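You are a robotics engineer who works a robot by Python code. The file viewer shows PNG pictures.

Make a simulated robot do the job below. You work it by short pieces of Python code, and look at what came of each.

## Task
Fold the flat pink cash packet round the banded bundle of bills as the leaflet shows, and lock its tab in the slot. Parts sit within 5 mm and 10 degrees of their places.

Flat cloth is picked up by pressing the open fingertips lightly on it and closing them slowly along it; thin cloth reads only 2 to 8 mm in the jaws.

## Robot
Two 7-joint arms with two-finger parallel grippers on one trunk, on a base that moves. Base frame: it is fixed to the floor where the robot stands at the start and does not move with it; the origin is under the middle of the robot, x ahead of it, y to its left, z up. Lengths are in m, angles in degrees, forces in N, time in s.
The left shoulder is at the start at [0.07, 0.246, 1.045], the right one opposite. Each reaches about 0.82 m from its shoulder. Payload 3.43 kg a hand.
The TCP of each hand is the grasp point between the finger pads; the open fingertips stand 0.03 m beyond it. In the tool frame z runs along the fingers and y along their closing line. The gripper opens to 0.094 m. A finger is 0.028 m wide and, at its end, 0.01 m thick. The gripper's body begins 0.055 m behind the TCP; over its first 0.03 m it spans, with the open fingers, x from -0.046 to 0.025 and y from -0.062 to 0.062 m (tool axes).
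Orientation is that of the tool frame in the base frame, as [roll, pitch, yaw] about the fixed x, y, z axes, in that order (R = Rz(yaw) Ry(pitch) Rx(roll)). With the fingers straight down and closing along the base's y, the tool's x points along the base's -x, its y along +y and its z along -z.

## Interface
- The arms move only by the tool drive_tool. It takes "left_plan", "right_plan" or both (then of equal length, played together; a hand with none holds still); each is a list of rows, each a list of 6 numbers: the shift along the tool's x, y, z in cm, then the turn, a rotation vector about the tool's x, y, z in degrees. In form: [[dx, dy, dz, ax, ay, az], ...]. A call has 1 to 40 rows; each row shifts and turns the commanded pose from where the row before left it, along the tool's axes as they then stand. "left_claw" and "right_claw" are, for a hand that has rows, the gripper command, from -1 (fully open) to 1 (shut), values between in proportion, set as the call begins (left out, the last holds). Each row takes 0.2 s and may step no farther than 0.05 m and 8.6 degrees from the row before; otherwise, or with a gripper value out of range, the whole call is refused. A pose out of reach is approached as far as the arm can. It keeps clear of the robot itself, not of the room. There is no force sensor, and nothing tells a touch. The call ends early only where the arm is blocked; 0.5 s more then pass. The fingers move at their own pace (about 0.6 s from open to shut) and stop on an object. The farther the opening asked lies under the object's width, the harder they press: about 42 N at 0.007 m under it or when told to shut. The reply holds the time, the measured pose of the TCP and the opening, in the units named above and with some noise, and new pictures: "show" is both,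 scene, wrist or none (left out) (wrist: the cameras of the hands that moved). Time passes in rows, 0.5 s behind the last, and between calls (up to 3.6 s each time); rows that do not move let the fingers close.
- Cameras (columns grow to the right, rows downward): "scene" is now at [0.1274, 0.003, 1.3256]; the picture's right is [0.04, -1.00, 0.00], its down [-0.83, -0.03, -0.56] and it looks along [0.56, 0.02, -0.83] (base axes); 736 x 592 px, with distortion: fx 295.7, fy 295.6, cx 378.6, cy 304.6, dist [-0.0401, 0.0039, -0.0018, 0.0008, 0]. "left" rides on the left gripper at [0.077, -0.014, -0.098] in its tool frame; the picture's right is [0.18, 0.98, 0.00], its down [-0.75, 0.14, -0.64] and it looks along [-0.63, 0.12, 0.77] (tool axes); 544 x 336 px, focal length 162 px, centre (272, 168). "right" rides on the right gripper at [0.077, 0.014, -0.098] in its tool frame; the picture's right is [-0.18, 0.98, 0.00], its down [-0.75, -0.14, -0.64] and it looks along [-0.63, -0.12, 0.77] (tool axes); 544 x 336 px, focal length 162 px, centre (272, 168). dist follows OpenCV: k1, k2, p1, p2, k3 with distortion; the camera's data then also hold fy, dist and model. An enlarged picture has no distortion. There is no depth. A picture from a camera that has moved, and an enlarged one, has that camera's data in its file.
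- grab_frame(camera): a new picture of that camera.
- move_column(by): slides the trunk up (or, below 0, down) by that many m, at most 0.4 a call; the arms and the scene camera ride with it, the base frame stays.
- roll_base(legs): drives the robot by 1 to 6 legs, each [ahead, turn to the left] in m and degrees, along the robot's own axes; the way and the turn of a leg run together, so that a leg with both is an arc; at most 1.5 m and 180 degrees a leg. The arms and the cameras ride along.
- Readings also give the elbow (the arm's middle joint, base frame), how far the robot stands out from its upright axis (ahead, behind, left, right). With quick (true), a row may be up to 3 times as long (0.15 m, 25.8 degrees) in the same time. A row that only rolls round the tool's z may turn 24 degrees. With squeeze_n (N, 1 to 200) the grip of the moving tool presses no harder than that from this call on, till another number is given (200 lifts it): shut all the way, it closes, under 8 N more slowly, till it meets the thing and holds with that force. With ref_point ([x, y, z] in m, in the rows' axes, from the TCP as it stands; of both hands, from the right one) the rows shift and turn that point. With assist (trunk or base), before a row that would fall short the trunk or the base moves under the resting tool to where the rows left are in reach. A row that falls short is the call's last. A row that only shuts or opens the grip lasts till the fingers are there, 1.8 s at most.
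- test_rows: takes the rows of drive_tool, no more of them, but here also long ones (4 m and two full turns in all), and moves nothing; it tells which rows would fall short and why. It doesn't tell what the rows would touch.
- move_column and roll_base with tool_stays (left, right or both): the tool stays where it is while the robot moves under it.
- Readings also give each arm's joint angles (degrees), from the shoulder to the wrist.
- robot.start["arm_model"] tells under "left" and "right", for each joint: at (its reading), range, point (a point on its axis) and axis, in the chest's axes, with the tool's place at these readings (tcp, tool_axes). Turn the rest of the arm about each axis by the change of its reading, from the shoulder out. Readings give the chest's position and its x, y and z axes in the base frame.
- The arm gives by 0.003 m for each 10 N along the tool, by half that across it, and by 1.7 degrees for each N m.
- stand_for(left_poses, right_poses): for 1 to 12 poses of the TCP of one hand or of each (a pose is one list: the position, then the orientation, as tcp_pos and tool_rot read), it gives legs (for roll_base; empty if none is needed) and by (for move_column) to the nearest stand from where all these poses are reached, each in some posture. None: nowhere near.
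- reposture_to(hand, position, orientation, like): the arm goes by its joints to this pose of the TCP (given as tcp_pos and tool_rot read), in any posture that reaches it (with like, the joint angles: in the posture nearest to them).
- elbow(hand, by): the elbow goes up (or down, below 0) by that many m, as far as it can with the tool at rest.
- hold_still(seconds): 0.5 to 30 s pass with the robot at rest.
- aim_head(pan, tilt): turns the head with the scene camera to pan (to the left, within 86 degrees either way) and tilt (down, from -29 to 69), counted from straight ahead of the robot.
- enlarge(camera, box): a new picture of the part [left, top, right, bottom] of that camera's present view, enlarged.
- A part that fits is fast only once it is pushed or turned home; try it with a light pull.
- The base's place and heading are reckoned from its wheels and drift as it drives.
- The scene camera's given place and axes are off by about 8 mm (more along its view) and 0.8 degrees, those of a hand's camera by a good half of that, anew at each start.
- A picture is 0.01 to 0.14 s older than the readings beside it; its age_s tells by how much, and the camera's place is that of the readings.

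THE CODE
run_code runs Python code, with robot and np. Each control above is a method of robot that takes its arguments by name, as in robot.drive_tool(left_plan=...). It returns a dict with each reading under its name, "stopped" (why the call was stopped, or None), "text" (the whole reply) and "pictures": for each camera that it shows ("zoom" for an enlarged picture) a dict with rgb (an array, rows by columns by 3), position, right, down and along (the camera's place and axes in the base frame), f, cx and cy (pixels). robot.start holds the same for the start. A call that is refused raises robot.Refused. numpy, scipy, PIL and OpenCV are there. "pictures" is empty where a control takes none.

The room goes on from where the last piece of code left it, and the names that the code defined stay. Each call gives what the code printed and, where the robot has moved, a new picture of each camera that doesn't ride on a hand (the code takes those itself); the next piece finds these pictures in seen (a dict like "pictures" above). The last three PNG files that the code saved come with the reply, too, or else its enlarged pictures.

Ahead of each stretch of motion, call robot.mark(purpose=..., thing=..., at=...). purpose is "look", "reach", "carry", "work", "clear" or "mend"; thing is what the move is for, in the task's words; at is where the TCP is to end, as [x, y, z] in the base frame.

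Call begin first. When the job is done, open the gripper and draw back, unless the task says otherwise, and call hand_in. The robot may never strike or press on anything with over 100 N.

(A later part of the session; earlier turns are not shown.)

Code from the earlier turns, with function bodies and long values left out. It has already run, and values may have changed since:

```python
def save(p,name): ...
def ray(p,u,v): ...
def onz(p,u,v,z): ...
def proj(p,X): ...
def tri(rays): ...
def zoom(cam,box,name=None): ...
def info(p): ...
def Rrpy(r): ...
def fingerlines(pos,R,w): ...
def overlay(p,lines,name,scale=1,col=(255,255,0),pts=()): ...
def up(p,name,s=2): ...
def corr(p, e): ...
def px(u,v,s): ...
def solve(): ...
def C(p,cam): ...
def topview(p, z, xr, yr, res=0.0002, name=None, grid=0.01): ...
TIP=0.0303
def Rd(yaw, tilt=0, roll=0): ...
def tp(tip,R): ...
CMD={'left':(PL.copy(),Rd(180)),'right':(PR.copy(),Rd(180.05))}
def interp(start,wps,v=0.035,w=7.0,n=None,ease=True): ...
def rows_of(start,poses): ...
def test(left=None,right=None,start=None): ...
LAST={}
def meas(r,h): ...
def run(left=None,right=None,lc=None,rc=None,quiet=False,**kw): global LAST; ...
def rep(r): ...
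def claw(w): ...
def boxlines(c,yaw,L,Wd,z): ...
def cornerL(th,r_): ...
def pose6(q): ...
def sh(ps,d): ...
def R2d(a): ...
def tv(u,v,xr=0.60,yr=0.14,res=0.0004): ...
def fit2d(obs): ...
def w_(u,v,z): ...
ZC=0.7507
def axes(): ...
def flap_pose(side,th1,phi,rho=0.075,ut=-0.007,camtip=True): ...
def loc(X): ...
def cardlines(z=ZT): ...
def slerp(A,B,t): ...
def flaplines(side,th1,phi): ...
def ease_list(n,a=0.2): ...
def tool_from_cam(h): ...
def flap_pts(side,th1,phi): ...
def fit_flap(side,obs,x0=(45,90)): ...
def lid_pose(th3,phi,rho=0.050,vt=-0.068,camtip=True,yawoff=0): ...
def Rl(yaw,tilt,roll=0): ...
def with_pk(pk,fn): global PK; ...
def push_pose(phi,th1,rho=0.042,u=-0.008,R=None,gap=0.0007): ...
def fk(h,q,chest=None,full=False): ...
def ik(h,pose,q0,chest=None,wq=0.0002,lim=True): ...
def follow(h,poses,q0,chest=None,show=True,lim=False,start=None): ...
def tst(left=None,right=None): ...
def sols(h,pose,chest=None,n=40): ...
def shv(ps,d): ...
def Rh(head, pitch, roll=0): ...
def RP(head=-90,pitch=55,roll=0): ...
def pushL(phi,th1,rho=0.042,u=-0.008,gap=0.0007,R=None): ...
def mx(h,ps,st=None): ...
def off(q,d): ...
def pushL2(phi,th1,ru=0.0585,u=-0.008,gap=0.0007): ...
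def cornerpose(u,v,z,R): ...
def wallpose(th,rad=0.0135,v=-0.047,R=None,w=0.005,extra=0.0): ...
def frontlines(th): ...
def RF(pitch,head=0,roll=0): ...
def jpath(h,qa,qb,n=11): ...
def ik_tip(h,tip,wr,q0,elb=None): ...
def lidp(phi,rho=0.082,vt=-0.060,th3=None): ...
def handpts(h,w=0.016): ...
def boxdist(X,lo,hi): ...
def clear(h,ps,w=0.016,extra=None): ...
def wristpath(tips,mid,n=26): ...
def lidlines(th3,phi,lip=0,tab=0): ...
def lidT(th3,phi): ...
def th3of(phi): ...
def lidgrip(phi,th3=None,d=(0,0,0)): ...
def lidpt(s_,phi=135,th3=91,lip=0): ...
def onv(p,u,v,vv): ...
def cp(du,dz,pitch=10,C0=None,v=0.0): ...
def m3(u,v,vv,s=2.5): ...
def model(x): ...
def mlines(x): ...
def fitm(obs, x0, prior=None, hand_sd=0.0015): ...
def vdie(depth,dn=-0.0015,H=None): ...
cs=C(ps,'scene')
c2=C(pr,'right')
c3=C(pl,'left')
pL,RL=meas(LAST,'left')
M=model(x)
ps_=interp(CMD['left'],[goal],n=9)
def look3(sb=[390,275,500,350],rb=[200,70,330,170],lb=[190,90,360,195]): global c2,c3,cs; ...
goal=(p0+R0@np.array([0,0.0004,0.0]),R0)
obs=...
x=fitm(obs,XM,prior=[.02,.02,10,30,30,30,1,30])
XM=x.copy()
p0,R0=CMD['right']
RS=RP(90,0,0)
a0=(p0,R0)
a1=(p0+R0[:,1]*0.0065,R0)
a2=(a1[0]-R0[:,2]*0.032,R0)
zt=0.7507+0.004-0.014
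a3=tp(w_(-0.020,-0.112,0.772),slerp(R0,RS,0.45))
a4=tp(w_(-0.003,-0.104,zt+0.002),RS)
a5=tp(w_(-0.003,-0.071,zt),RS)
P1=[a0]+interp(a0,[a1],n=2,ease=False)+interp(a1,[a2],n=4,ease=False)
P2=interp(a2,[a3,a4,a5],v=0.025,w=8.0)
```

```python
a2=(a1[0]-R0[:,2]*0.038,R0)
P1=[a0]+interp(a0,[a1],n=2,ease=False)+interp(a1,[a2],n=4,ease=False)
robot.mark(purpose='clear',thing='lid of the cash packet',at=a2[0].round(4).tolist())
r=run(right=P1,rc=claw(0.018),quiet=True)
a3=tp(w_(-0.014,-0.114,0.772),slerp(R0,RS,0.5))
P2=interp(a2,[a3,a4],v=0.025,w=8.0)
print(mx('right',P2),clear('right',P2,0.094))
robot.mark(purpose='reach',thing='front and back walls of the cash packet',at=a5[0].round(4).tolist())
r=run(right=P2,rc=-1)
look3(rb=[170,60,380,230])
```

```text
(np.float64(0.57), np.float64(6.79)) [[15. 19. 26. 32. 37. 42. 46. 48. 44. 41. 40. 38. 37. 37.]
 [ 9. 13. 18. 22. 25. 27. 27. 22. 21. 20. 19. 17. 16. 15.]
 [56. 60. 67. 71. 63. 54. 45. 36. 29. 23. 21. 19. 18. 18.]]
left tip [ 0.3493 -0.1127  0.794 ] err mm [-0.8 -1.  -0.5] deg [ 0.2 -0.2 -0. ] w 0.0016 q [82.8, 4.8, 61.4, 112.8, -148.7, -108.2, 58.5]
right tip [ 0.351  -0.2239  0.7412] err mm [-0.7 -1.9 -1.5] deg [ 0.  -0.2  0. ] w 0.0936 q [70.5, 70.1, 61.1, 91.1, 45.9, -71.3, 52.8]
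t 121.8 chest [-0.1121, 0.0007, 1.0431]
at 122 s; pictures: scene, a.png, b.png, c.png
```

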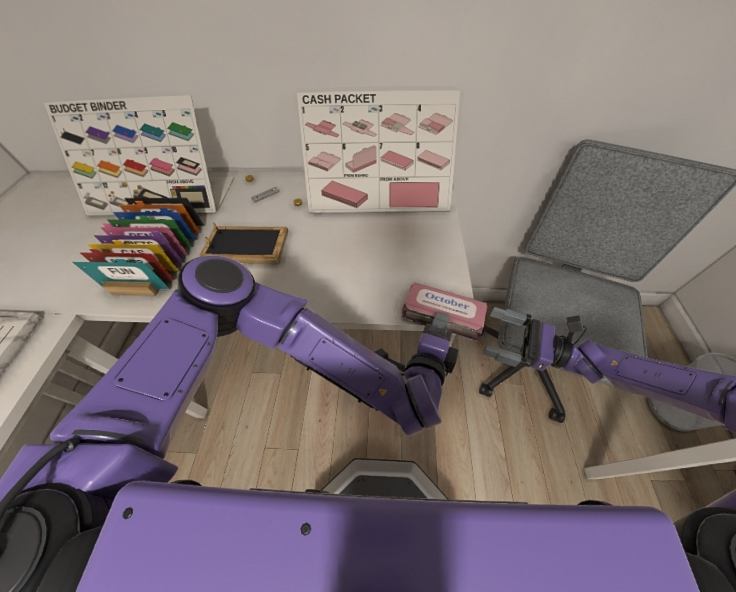

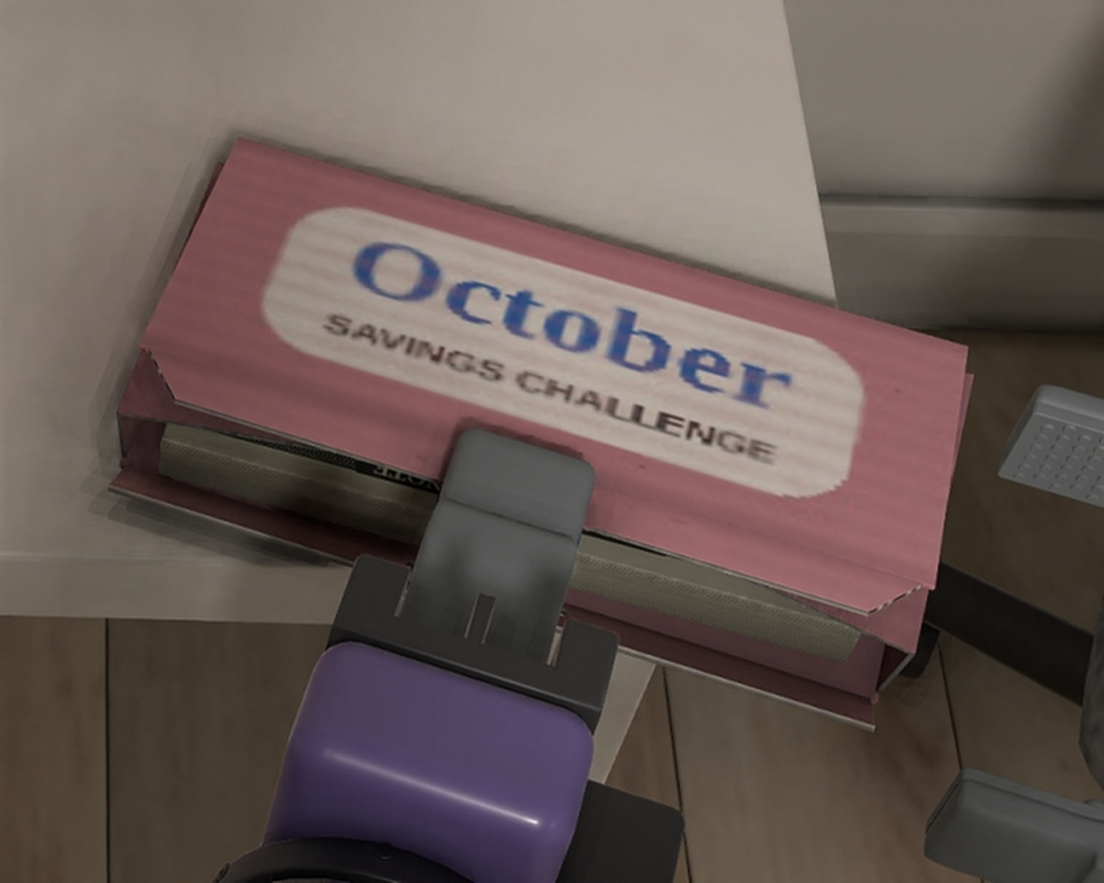

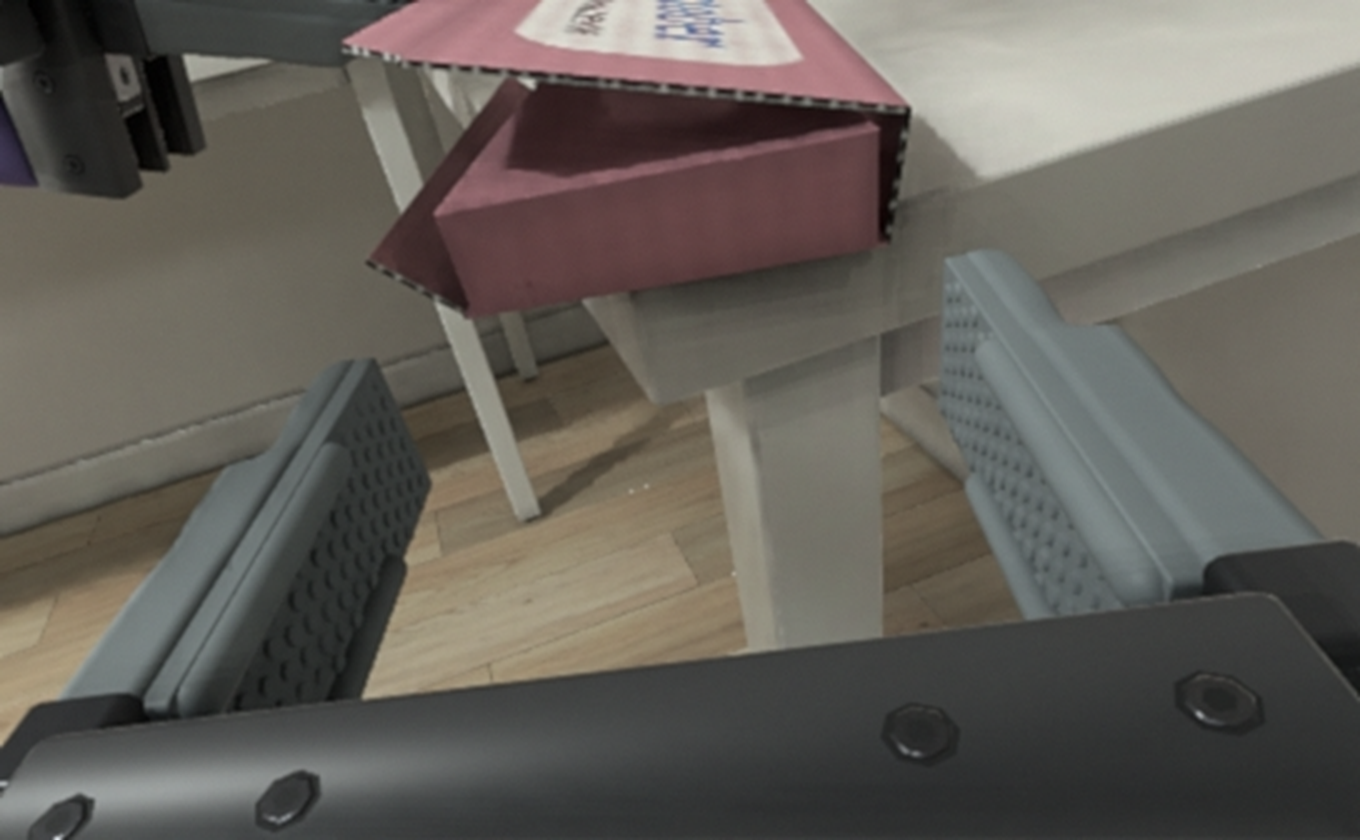

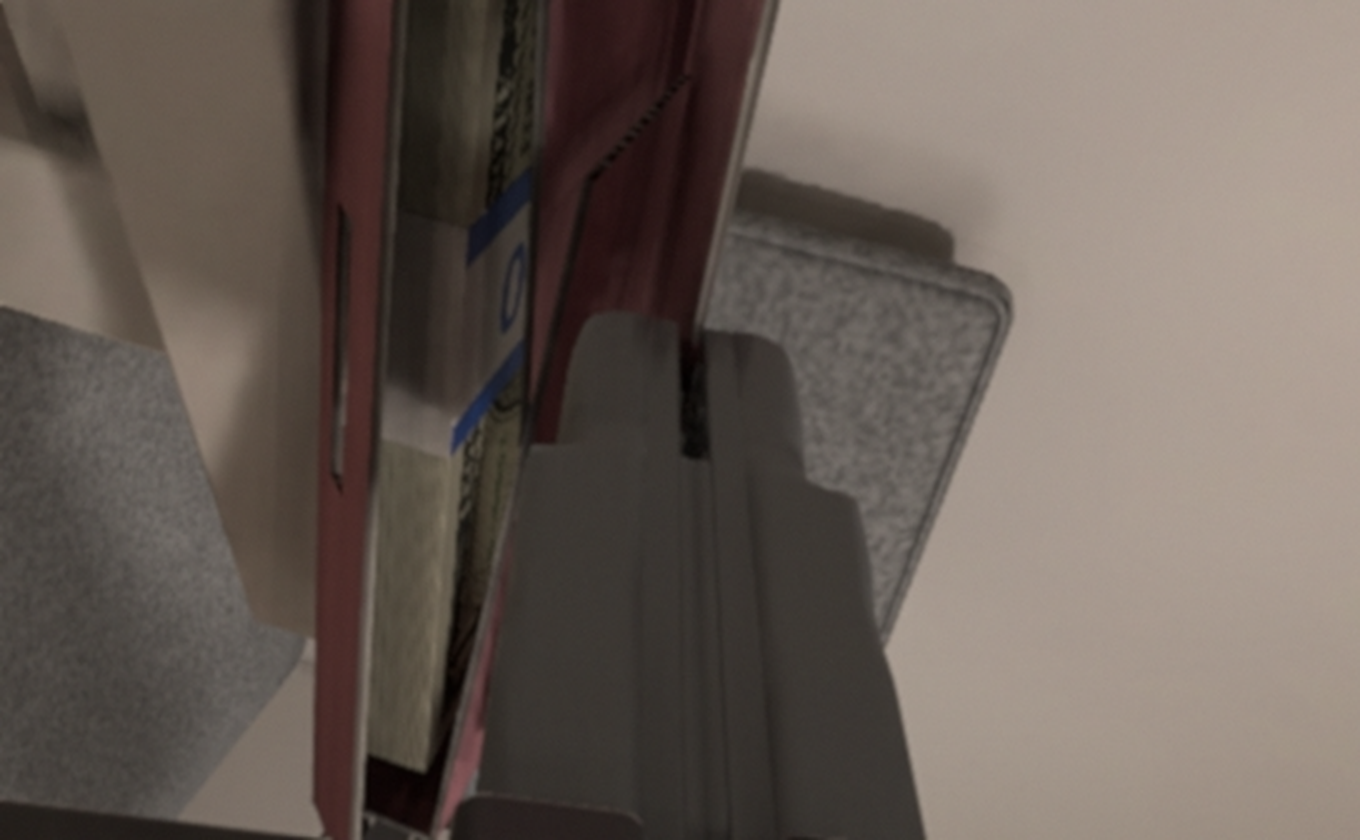

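```python
obs=[(n,cs,*px(u,v,1.5)) for n,u,v in [('H4L',238,138),('H4R',968,346),('H5L',141,347),('lipL',175,402),('lipR',869,612),('H5R',935,586),('wallL',108,487),('wallR',873,730),('FR',876,700)]]
obs+=[(n,c2,*px(u,v,2.5)) for n,u,v in [('wallR',368,262),('FR',469,316),('H4R',908,108),('H3R',887,241)]]
obs+=[(n,c3,*px(u,v,2.5)) for n,u,v in [('FR',315,803),('slotTR',340,490),('slotTL',347,209)]]
x=fitm(obs,XM,prior=[.02,.02,10,30,30,30,1,30]); XM=x.copy(); PK=np.array(x[:3]); U,V=axes()
def T2(a,b): 
    X=tri([(cs,*px(*a,1.5)),(c2,*px(*b,2.5))]); X=X[0] if isinstance(X,tuple) else X
    return (np.array(loc(X))*1000).round(1)
try:
    print('right wall top front',T2((917,652),(436,213)),'bottom front',T2((876,700),(470,317)),'top back',T2((973,374),(877,124)))
except Exception as e: print(e)
pR,RR=meas(LAST,'right')
L=mlines(x)+fingerlines(pR,RR,0.0936)+[(np.array([.3527,-.1995,.75]),np.array([.6,-.1995,.75])),(np.array([.3527,-.1995,.75]),np.array([.3527,0,.75]))]
overlay(cs,L,'a.png',1.5); overlay(c2,L,'b.png',2.5)
print((np.array(loc(pR+RR[:,2]*TIP))*1000).round(1))
```

```text
fit [ 0.3874 -0.1244] [-18.4  80.3 165.2   2.7  60.6  39.8] shifts [ 0.1 -0.2 -0.4  0.5  0.1  1.2 -0.8  0.5 -0.9]
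res [-0.3 -0.2  0.   0.1 -0.8 -0.5 -0.1 -0.5 -0.2  0.4 -0.1  0.3  0.1  0.7
  0.4 -0.2  0.8 -0.2  0.4  0.3 -0.4 -0.1  0.2 -0.2 -0.3  0.3 -0.5 -0.5
  0.2  0.4  0.6  0.1]
too many values to unpack (expected 2)
[  -3.1 -105.9  741.2]
at 122 s; pictures: a.png, b.png
```

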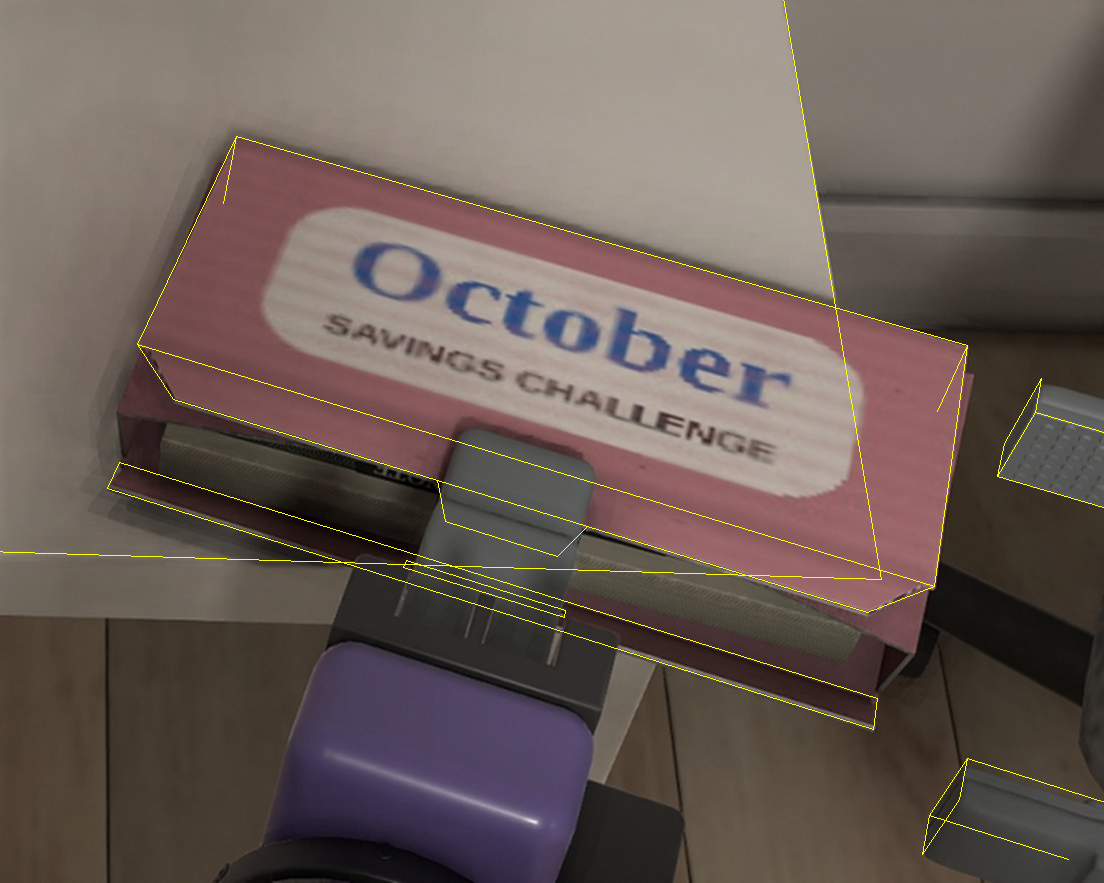

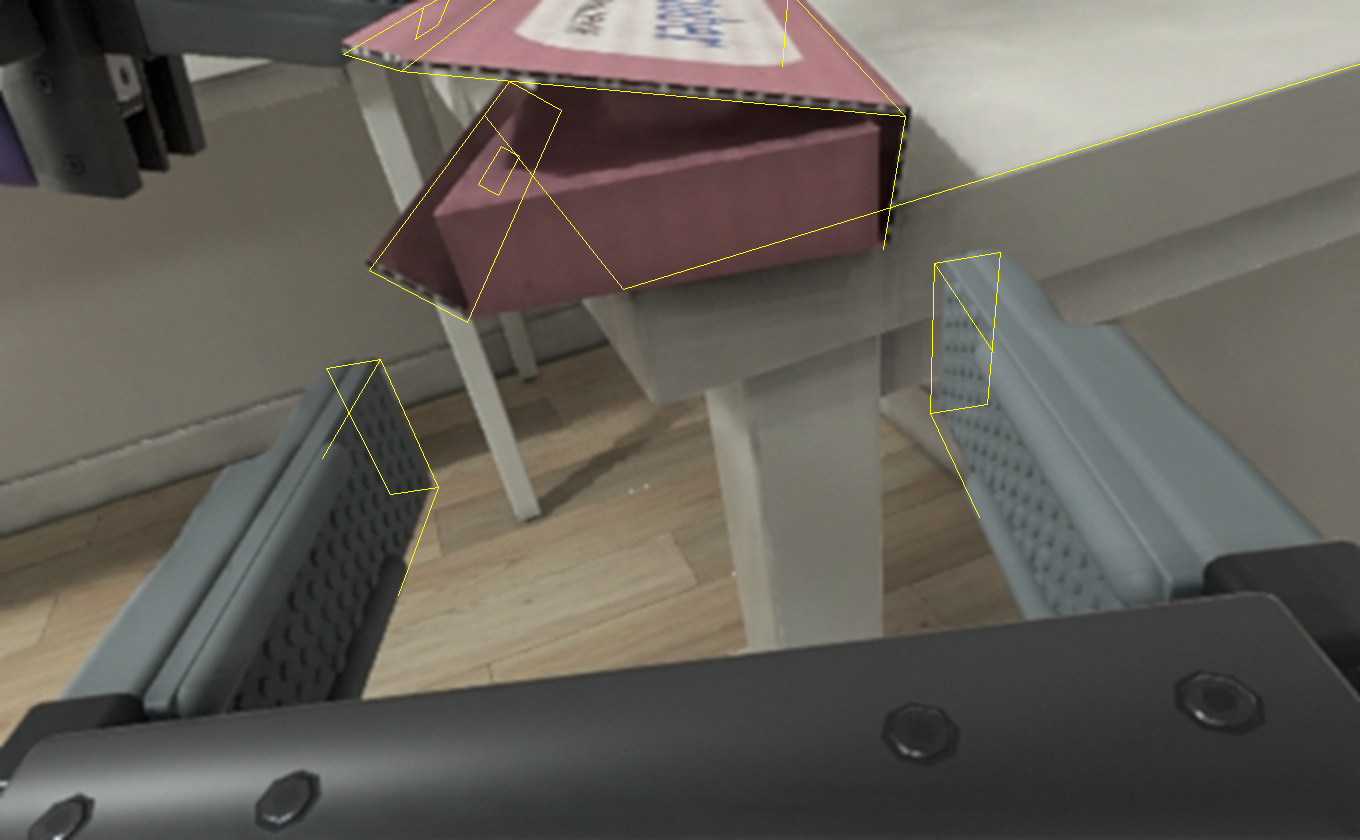

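```python
def T2(a,b):
    X,e=tri([ray(cs,*px(*a,1.5)),ray(c2,*px(*b,2.5))]); return (np.array(loc(X))*1000).round(1),np.round(np.array(e)*1000,1)
print('right wall top front',T2((917,652),(436,213)),'bottom front',T2((876,700),(470,317)),'top back',T2((973,374),(877,124)))
for nm,uv,z in [('R top front',(917,652),.7707),('R top back',(973,374),.7707),('R bot',(876,700),.7507),('L top front',(118,410),.7687),('L bot',(123,463),.7507),('L top back',(220,163),.7687),('bundle L',(161,470),.7514),('bundle R',(851,660),.7514)]:
    print(nm,(np.array(loc(onz(cs,*px(*uv,1.5),z)))*1000).round(1))
```

```text
right wall top front (array([-38. , -88.8, 771.7]), array([0.6, 0.6])) bottom front (array([-39.6, -86. , 751.1]), array([0.6, 0.6])) top back (array([ 37.5, -88.5, 772.1]), array([1., 1.]))
R top front [-37.9 -89.2 770.7]
R top back [ 37.4 -88.7 770.7]
R bot [-40.1 -86.3 750.7]
L top front [-37.7  88.5 768.7]
L bot [-39.6  85.6 750.7]
L top back [ 37.3  87.9 768.7]
bundle L [-38.8  76.8 751.4]
bundle R [-32.6 -79.3 751.4]
at 122 s; pictures: none, as the robot has not moved
```

```python
z1=C(zoom('scene',[398,303,436,333]),'scene'); z2=C(zoom('scene',[460,320,498,350]),'scene'); z3=C(zoom('left',[170,0,330,100]),'left')
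def bl(u0=0,v0=0,a=0):
    c,s=np.cos(np.radians(a)),np.sin(np.radians(a))
    P=lambda u,v,z:w_(u0+c*u-s*v,v0+s*u+c*v,z)
    return [(P(-.033,.078,.7514),P(-.033,-.078,.7514)),(P(-.033,.078,.7659),P(-.033,-.078,.7659)),(P(-.033,.078,.7514),P(-.033,.078,.7659)),(P(-.033,-.078,.7514),P(-.033,-.078,.7659))]
M=model(XM); L=bl()+[(M['FL'],M['FR'])]
for p,n,s in((z1,'a.png',1.5),(z2,'b.png',1.5),(z3,'c.png',2.5)):
    q=dict(p); q['rgb']=np.clip(np.array(p['rgb']).astype(float)*1.8,0,255); overlay(q,L,n,s)
```

```text
at 122 s; pictures: a.png, b.png, c.png
```

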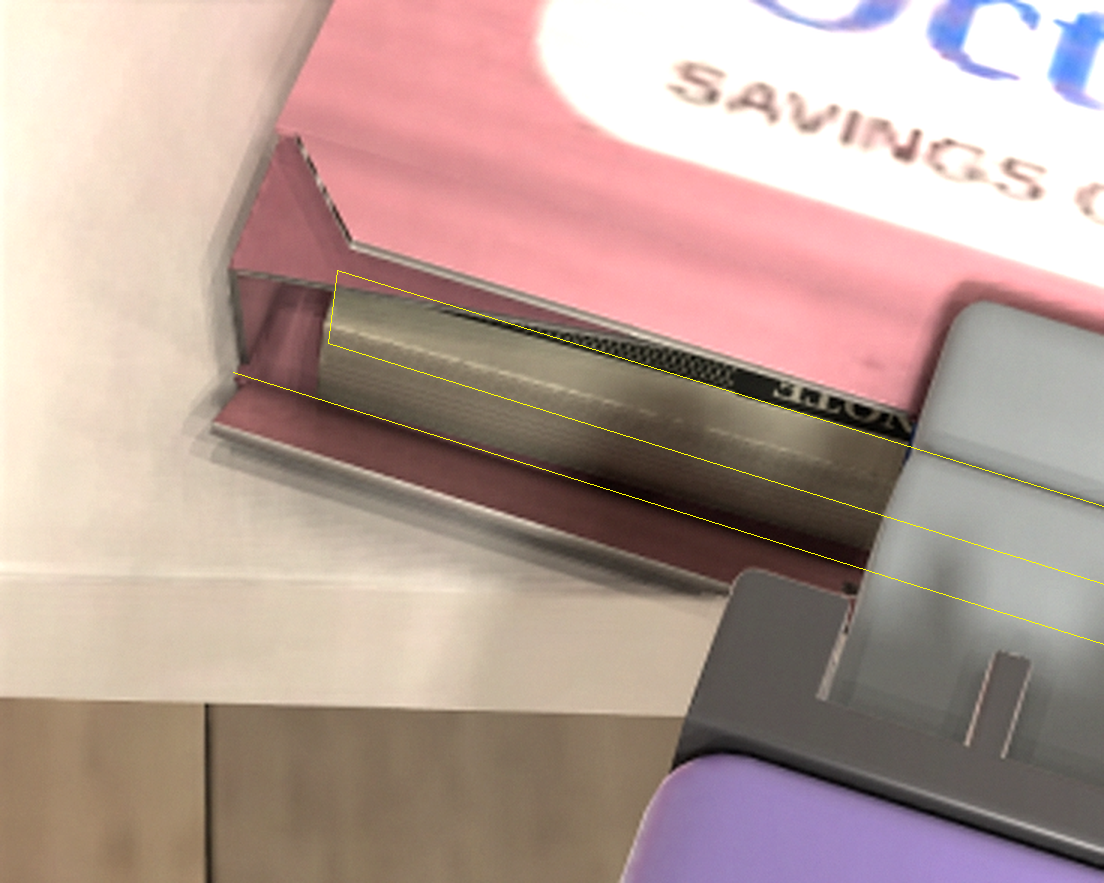

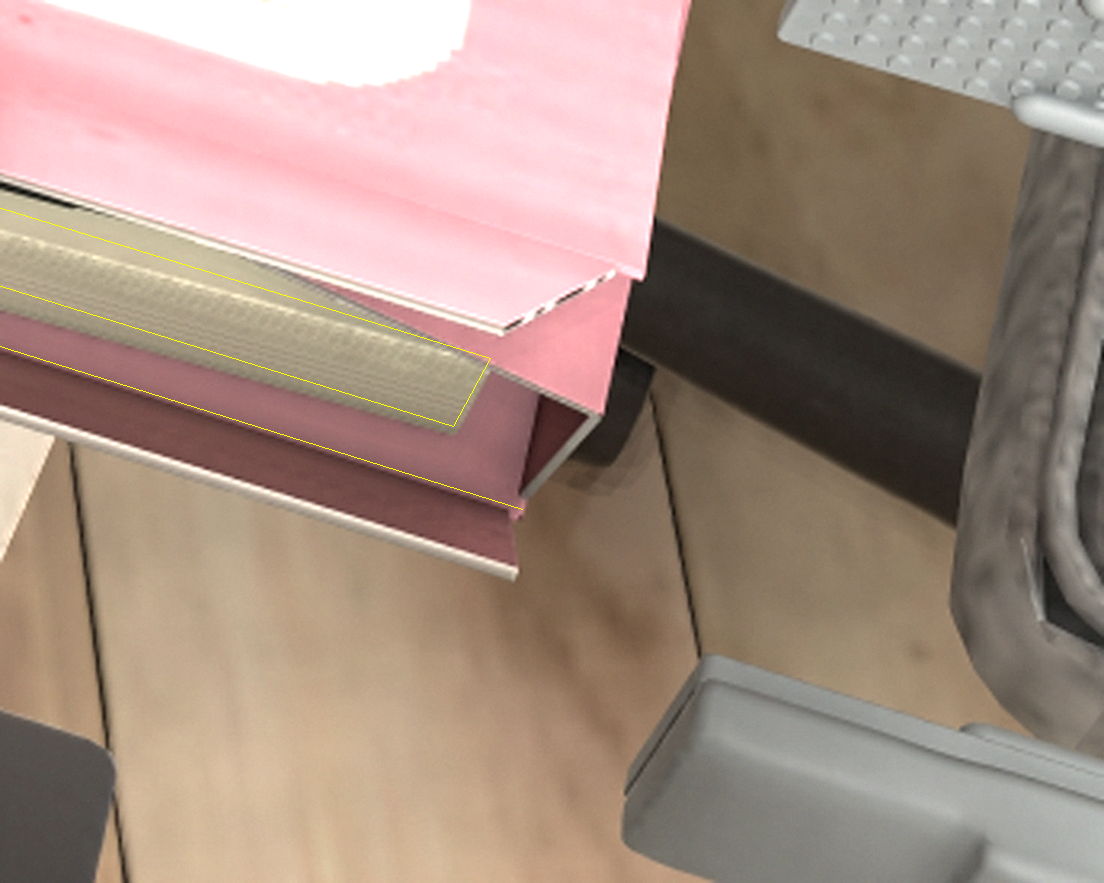

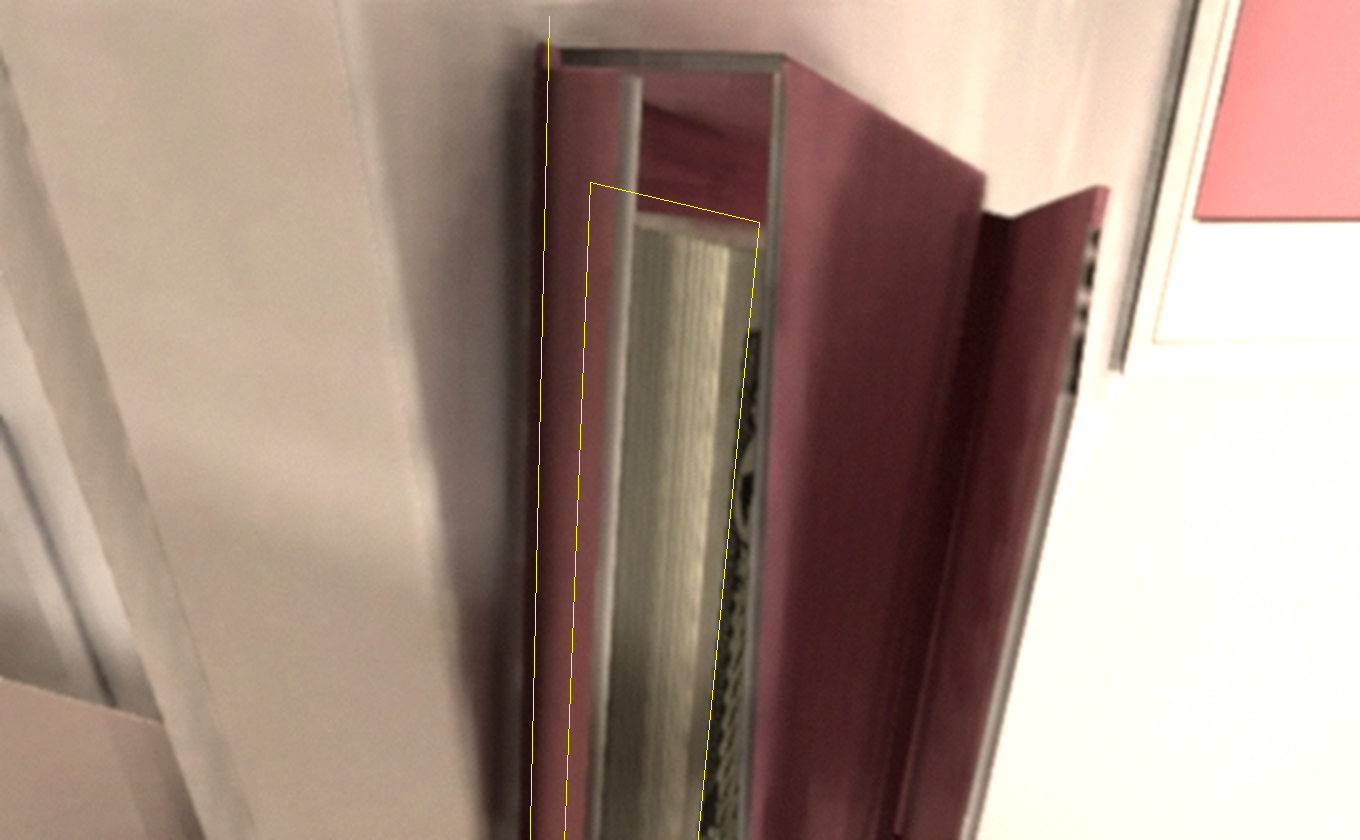

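```python
RS=RP(90,0,0)
a5=tp(w_(-0.004,-0.0688,0.7407),RS)
l0=CMD['left']; l1=off(l0,-0.004*U); l2=off(l0,-0.0076*U)
robot.mark(purpose='reach',thing='front and back walls of the cash packet',at=a5[0].round(4).tolist())
r=run(right=interp(CMD['right'],[a5],n=6),left=interp(l0,[l1],n=6))
look3(rb=[170,60,380,230])
print((np.array(loc(meas(r,'right')[0]+meas(r,'right')[1][:,2]*TIP))*1000).round(1))
```

```text
left tip [ 0.3451 -0.1101  0.7934] err mm [-1.2  0.4 -1.1] deg [ 0.2 -0.2 -0. ] w 0.0016 q [82.3, 4.7, 61.1, 113.1, -148.9, -108.9, 59.0]
right tip [ 0.3609 -0.1906  0.7397] err mm [-0.9 -2.2 -1. ] deg [-0.  -0.3  0.1] w 0.0936 q [66.5, 66.6, 66.0, 91.5, 44.9, -66.1, 50.0]
t 123.3 chest [-0.1119, 0.0005, 1.0459]
[ -4.2 -71.2 739.7]
at 123 s; pictures: scene, a.png, b.png, c.png
```

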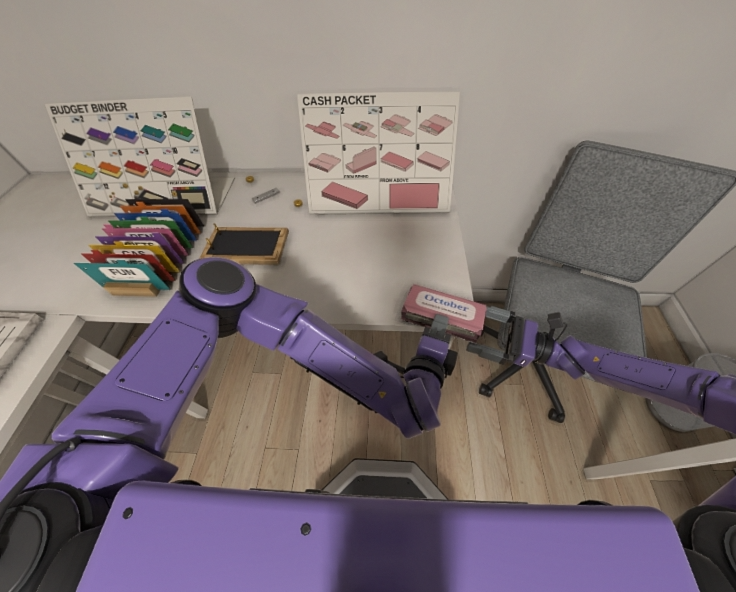

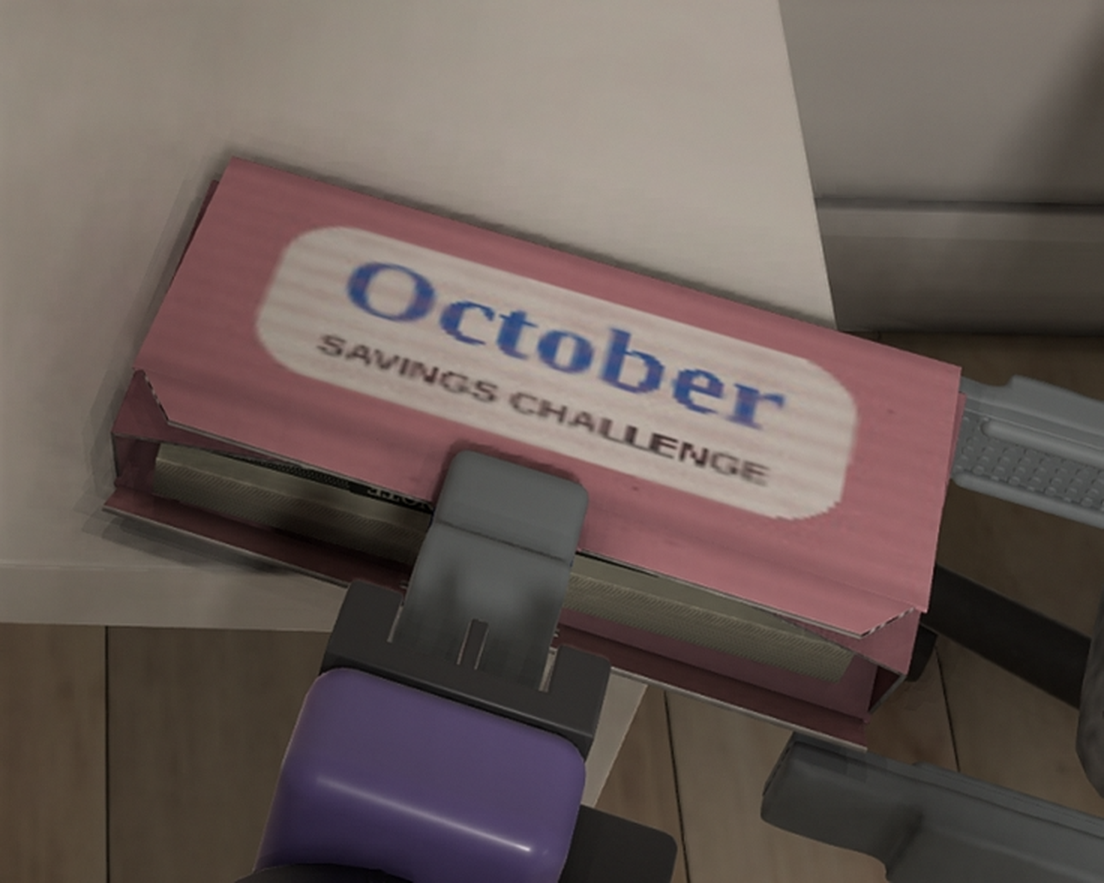

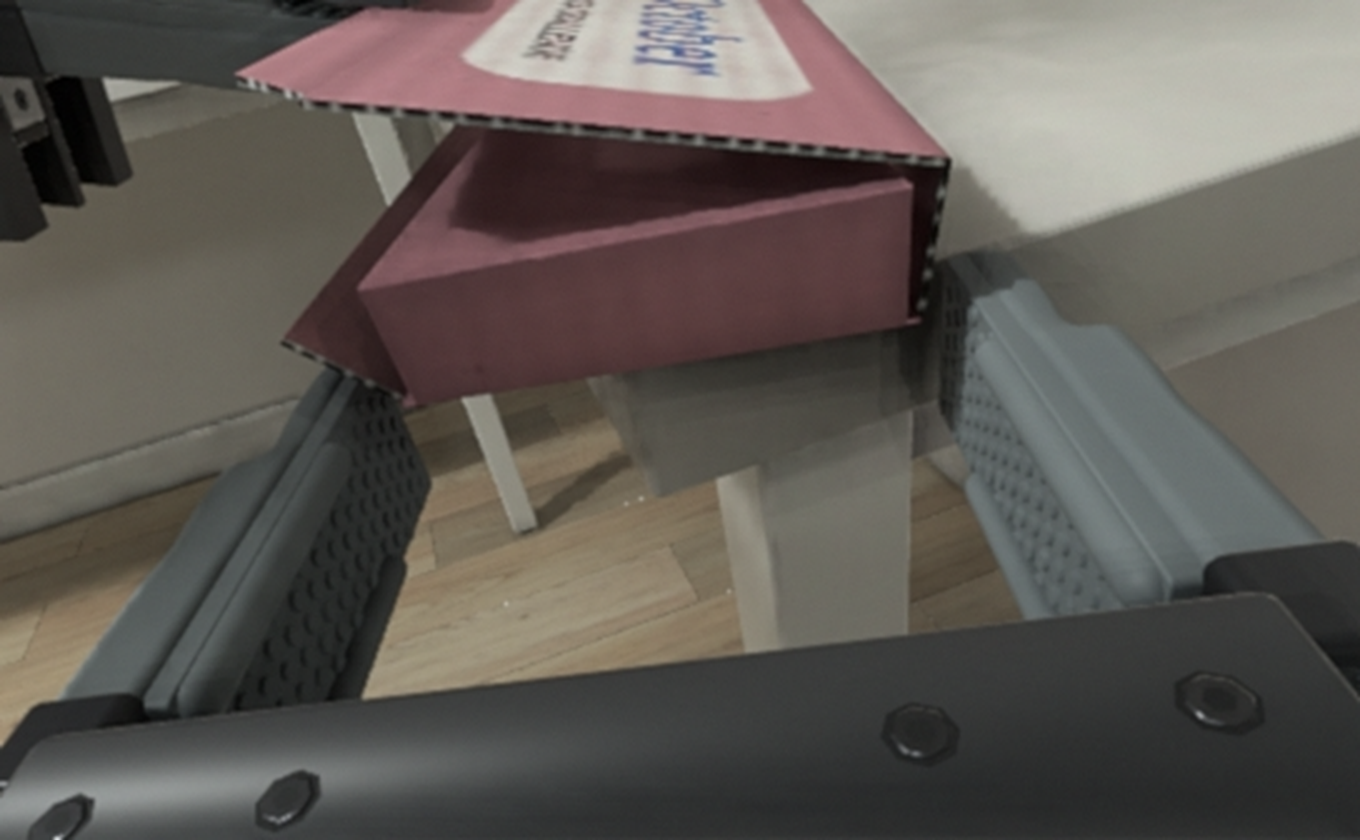

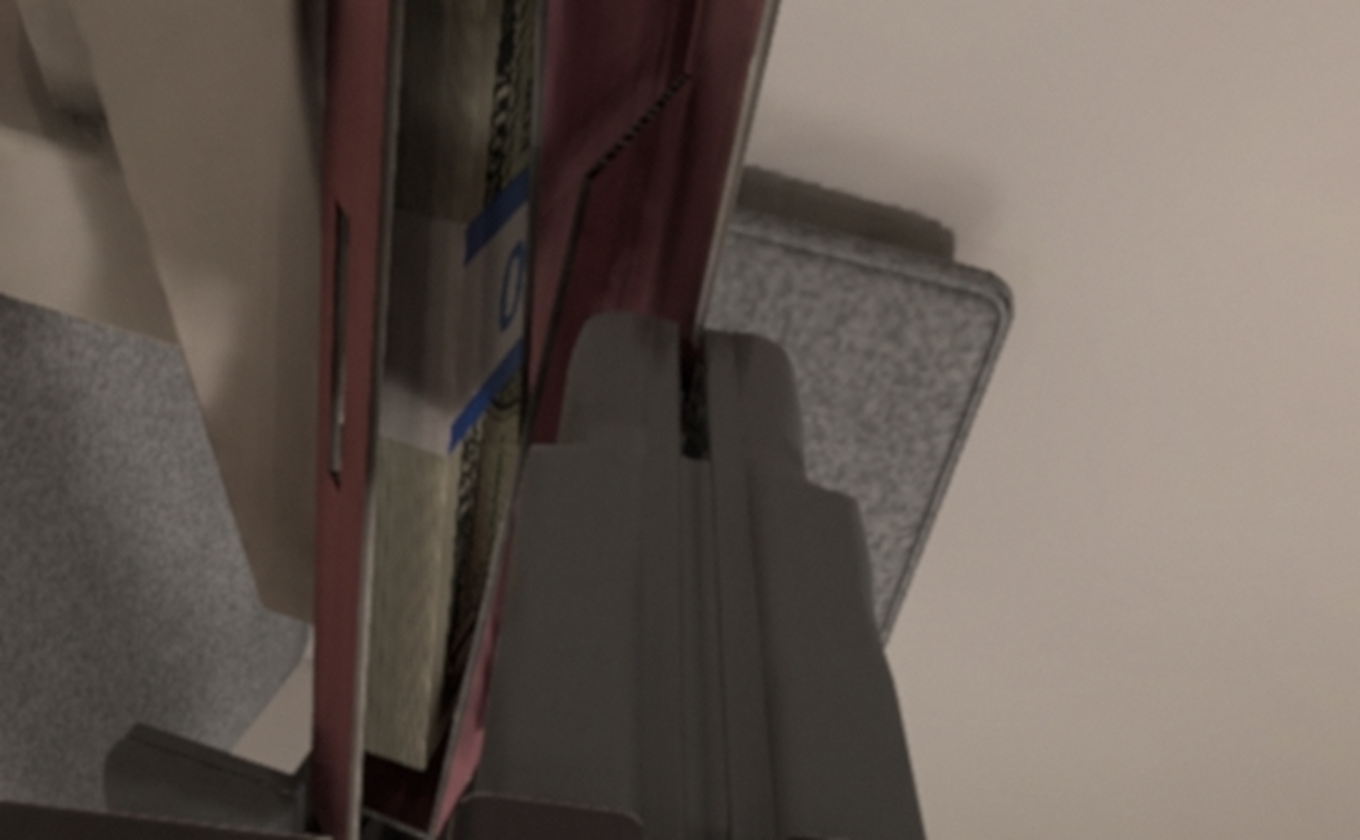

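```python
a6=tp(w_(-0.005,-0.0680,0.7447),RS)
robot.mark(purpose='work',thing='front and back walls of the cash packet',at=a6[0].round(4).tolist())
r=run(right=[a6],quiet=True)
a7=tp(w_(-0.0045,-0.0680,0.7450),RS)
l2=off(l0,-0.0078*U)
r=run(right=[a7]*4,left=[l2]*4,rc=1,squeeze_n=12)
look3(rb=[170,60,380,230])
print((np.array(loc(meas(r,'right')[0]+meas(r,'right')[1][:,2]*TIP))*1000).round(1))
```

```text
left tip [ 0.3424 -0.1085  0.793 ] err mm [-0.3  0.8 -1.5] deg [ 0.3 -0.2 -0. ] w 0.0016 q [83.5, 4.3, 60.2, 114.0, -147.5, -110.1, 60.6]
right tip [ 0.3609 -0.1891  0.7435] err mm [-0.7 -1.5 -1.5] deg [ 0.1 -0.2 -0.1] w 0.0812 q [67.2, 67.3, 65.9, 92.7, 44.7, -65.3, 50.1]
t 125.1 chest [-0.1111, -0.001, 1.0446]
[ -4.7 -69.7 743.5]
at 125 s; pictures: scene, a.png, b.png, c.png
```

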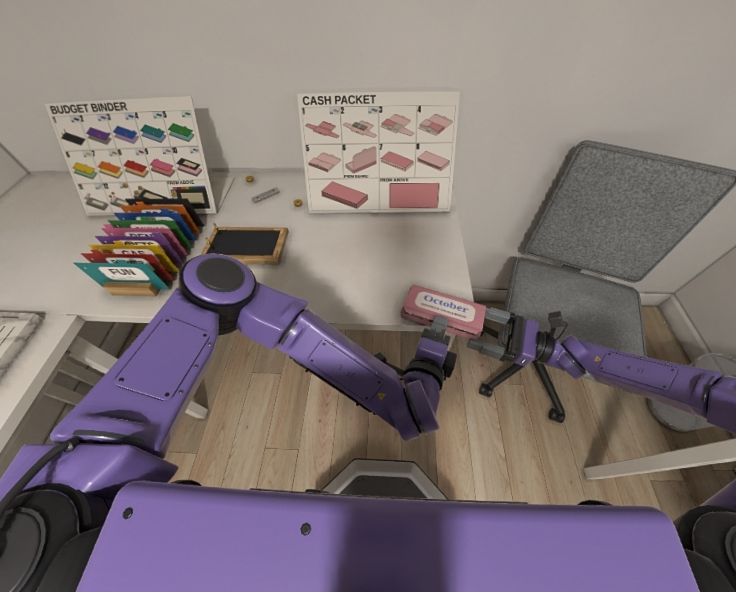

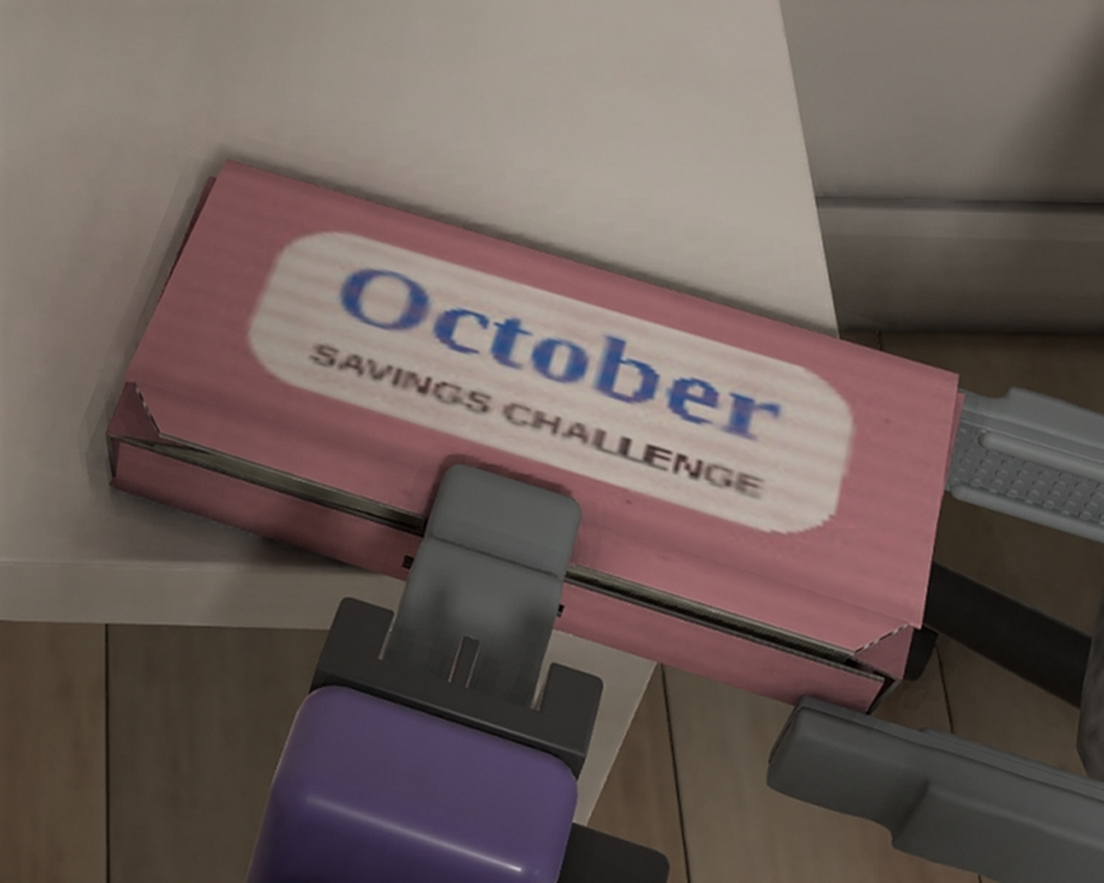

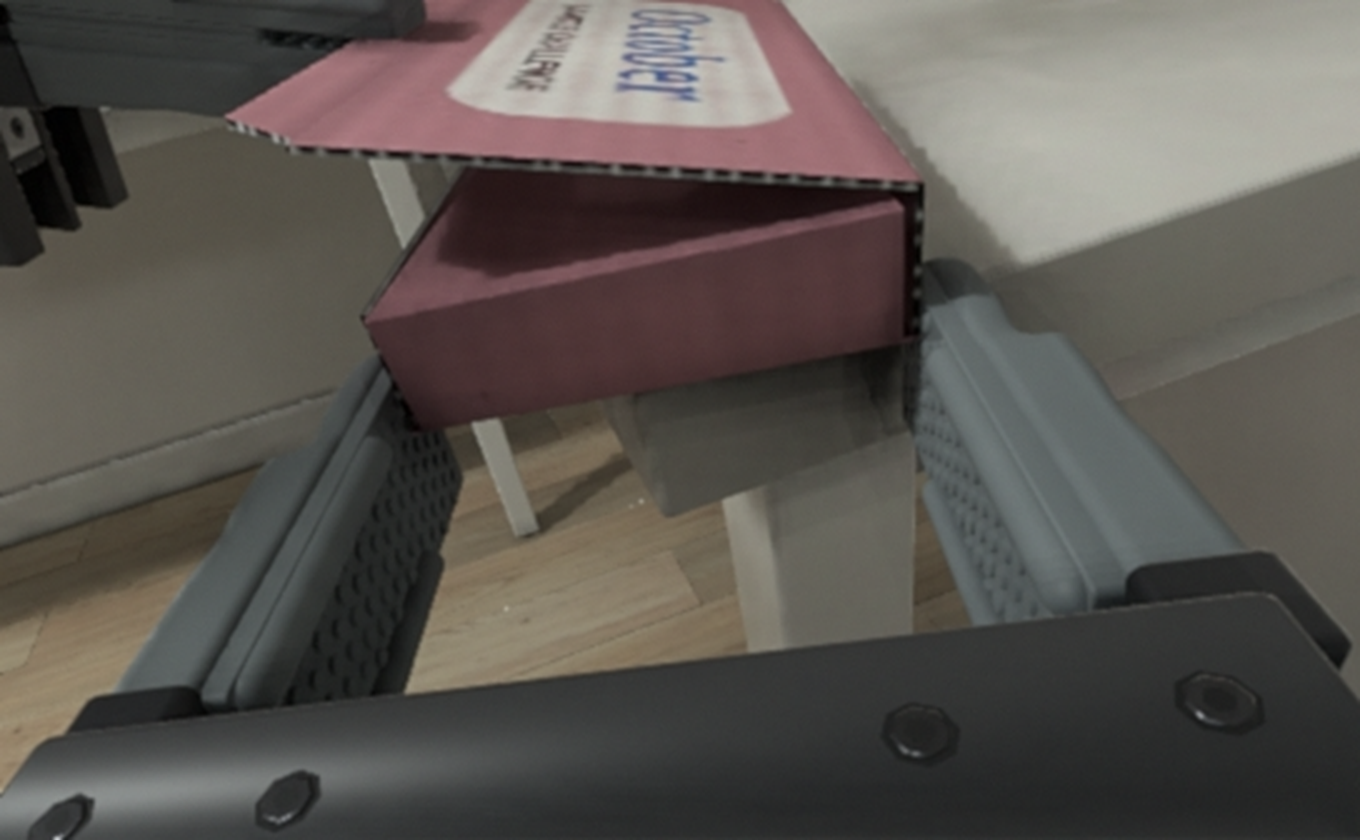

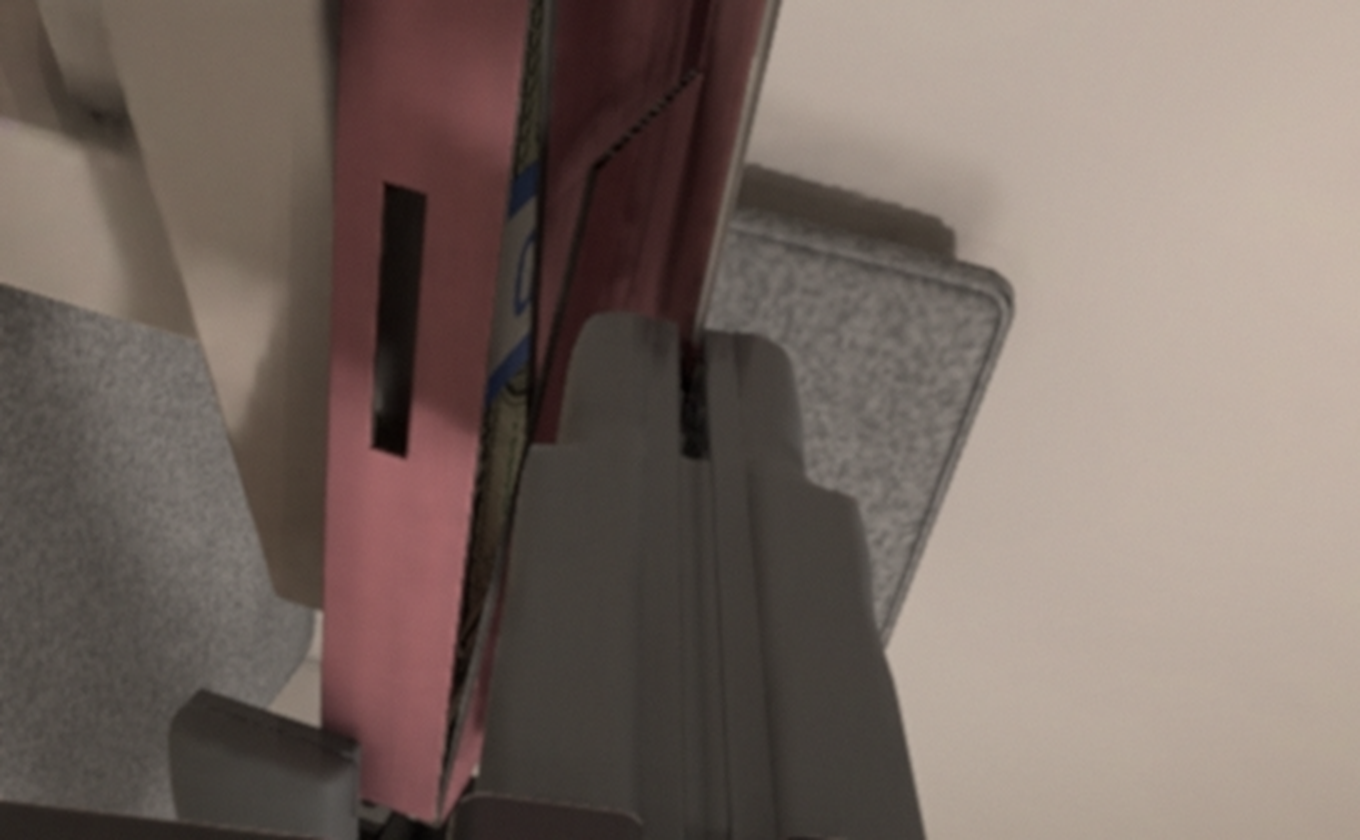

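```python
obs=[(n,cs,*px(u,v,1.5)) for n,u,v in [('H4L',224,160),('H4R',959,374),('H5L',127,380),('lipL',160,434),('lipR',854,653),('H5R',921,627),('wallL',120,441),('wallR',884,678),('FL',110,484)]]
obs+=[(n,c2,*px(u,v,2.5)) for n,u,v in [('H4R',920,187),('H3R',913,340),('FR',413,428),('wallR',364,318),('lipR',229,122)]]
obs+=[(n,c3,*px(u,v,2.5)) for n,u,v in [('slotBL',386,182),('slotTL',427,195),('slotBR',371,447),('slotTR',406,459),('wallR',438,820)]]
x0=XM.copy(); x0[7]=88; x0[3]=88
x=fitm(obs,x0,prior=[.02,.02,10,30,30,30,1,30]); XM=x.copy(); PK=np.array(x[:3]); U,V=axes()
pL,RL=meas(LAST,'left'); pR,RR=meas(LAST,'right')
L=mlines(x)+fingerlines(pR,RR,0.0812)+fingerlines(pL,RL,0.003)
overlay(cs,L,'a.png',1.5); overlay(c2,L,'b.png',2.5); overlay(c3,L,'c.png',2.5)
M=model(x)
for n in ['H6L','H6R','H5R','H5L','slotTL','slotBL']:
    print(n,(np.array(loc(M[n]))*1000).round(1),(RL.T@(M[n]-pL)*1000).round(1))
print('L tip',(np.array(loc(pL+RL[:,2]*TIP))*1000).round(1),'R tip',(np.array(loc(pR+RR[:,2]*TIP))*1000).round(1),ZC)
```

```text
fit [ 0.3837 -0.1228] [-18.4  87.8 166.3  -1.1  60.6  88.6] shifts [-0.4  0.1  0.2  0.8  0.5  2.1  0.1 -0.7 -0.8]
res [ 0.3  1.7 -0.5  0.6 -1.2  0.4 -0.1  0.2  0.3 -1.1 -0.2 -0.7  0.4 -0.4
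  0.8 -0.2  0.2 -0.6  0.5  1.6  0.1  1.1 -0.4 -0.3 -1.  -2.3  0.6  0.4
 -0.5 -0.4  0.3 -0.3  0.1  0.1  0.9  0.3 -0.6  0.3]
H6L [-51.7  16.  795.4] [15.5  0.2 22. ]
H6R [-51.7 -16.  795.4] [-16.5   0.3  22. ]
H5R [-39.1 -86.  792.1] [-86.5   0.8  35. ]
H5L [-39.1  86.  792.1] [85.5 -0.2 35. ]
slotTL [-40.   18.  761.7] [ 17.3 -29.4  42. ]
slotBL [-39.8  18.  756.2] [ 17.3 -34.7  43.5]
L tip [-4.37e+01  5.00e-01  7.93e+02] R tip [-7.000e-01 -7.010e+01  7.435e+02] 0.7507
at 125 s; pictures: a.png, b.png, c.png
```

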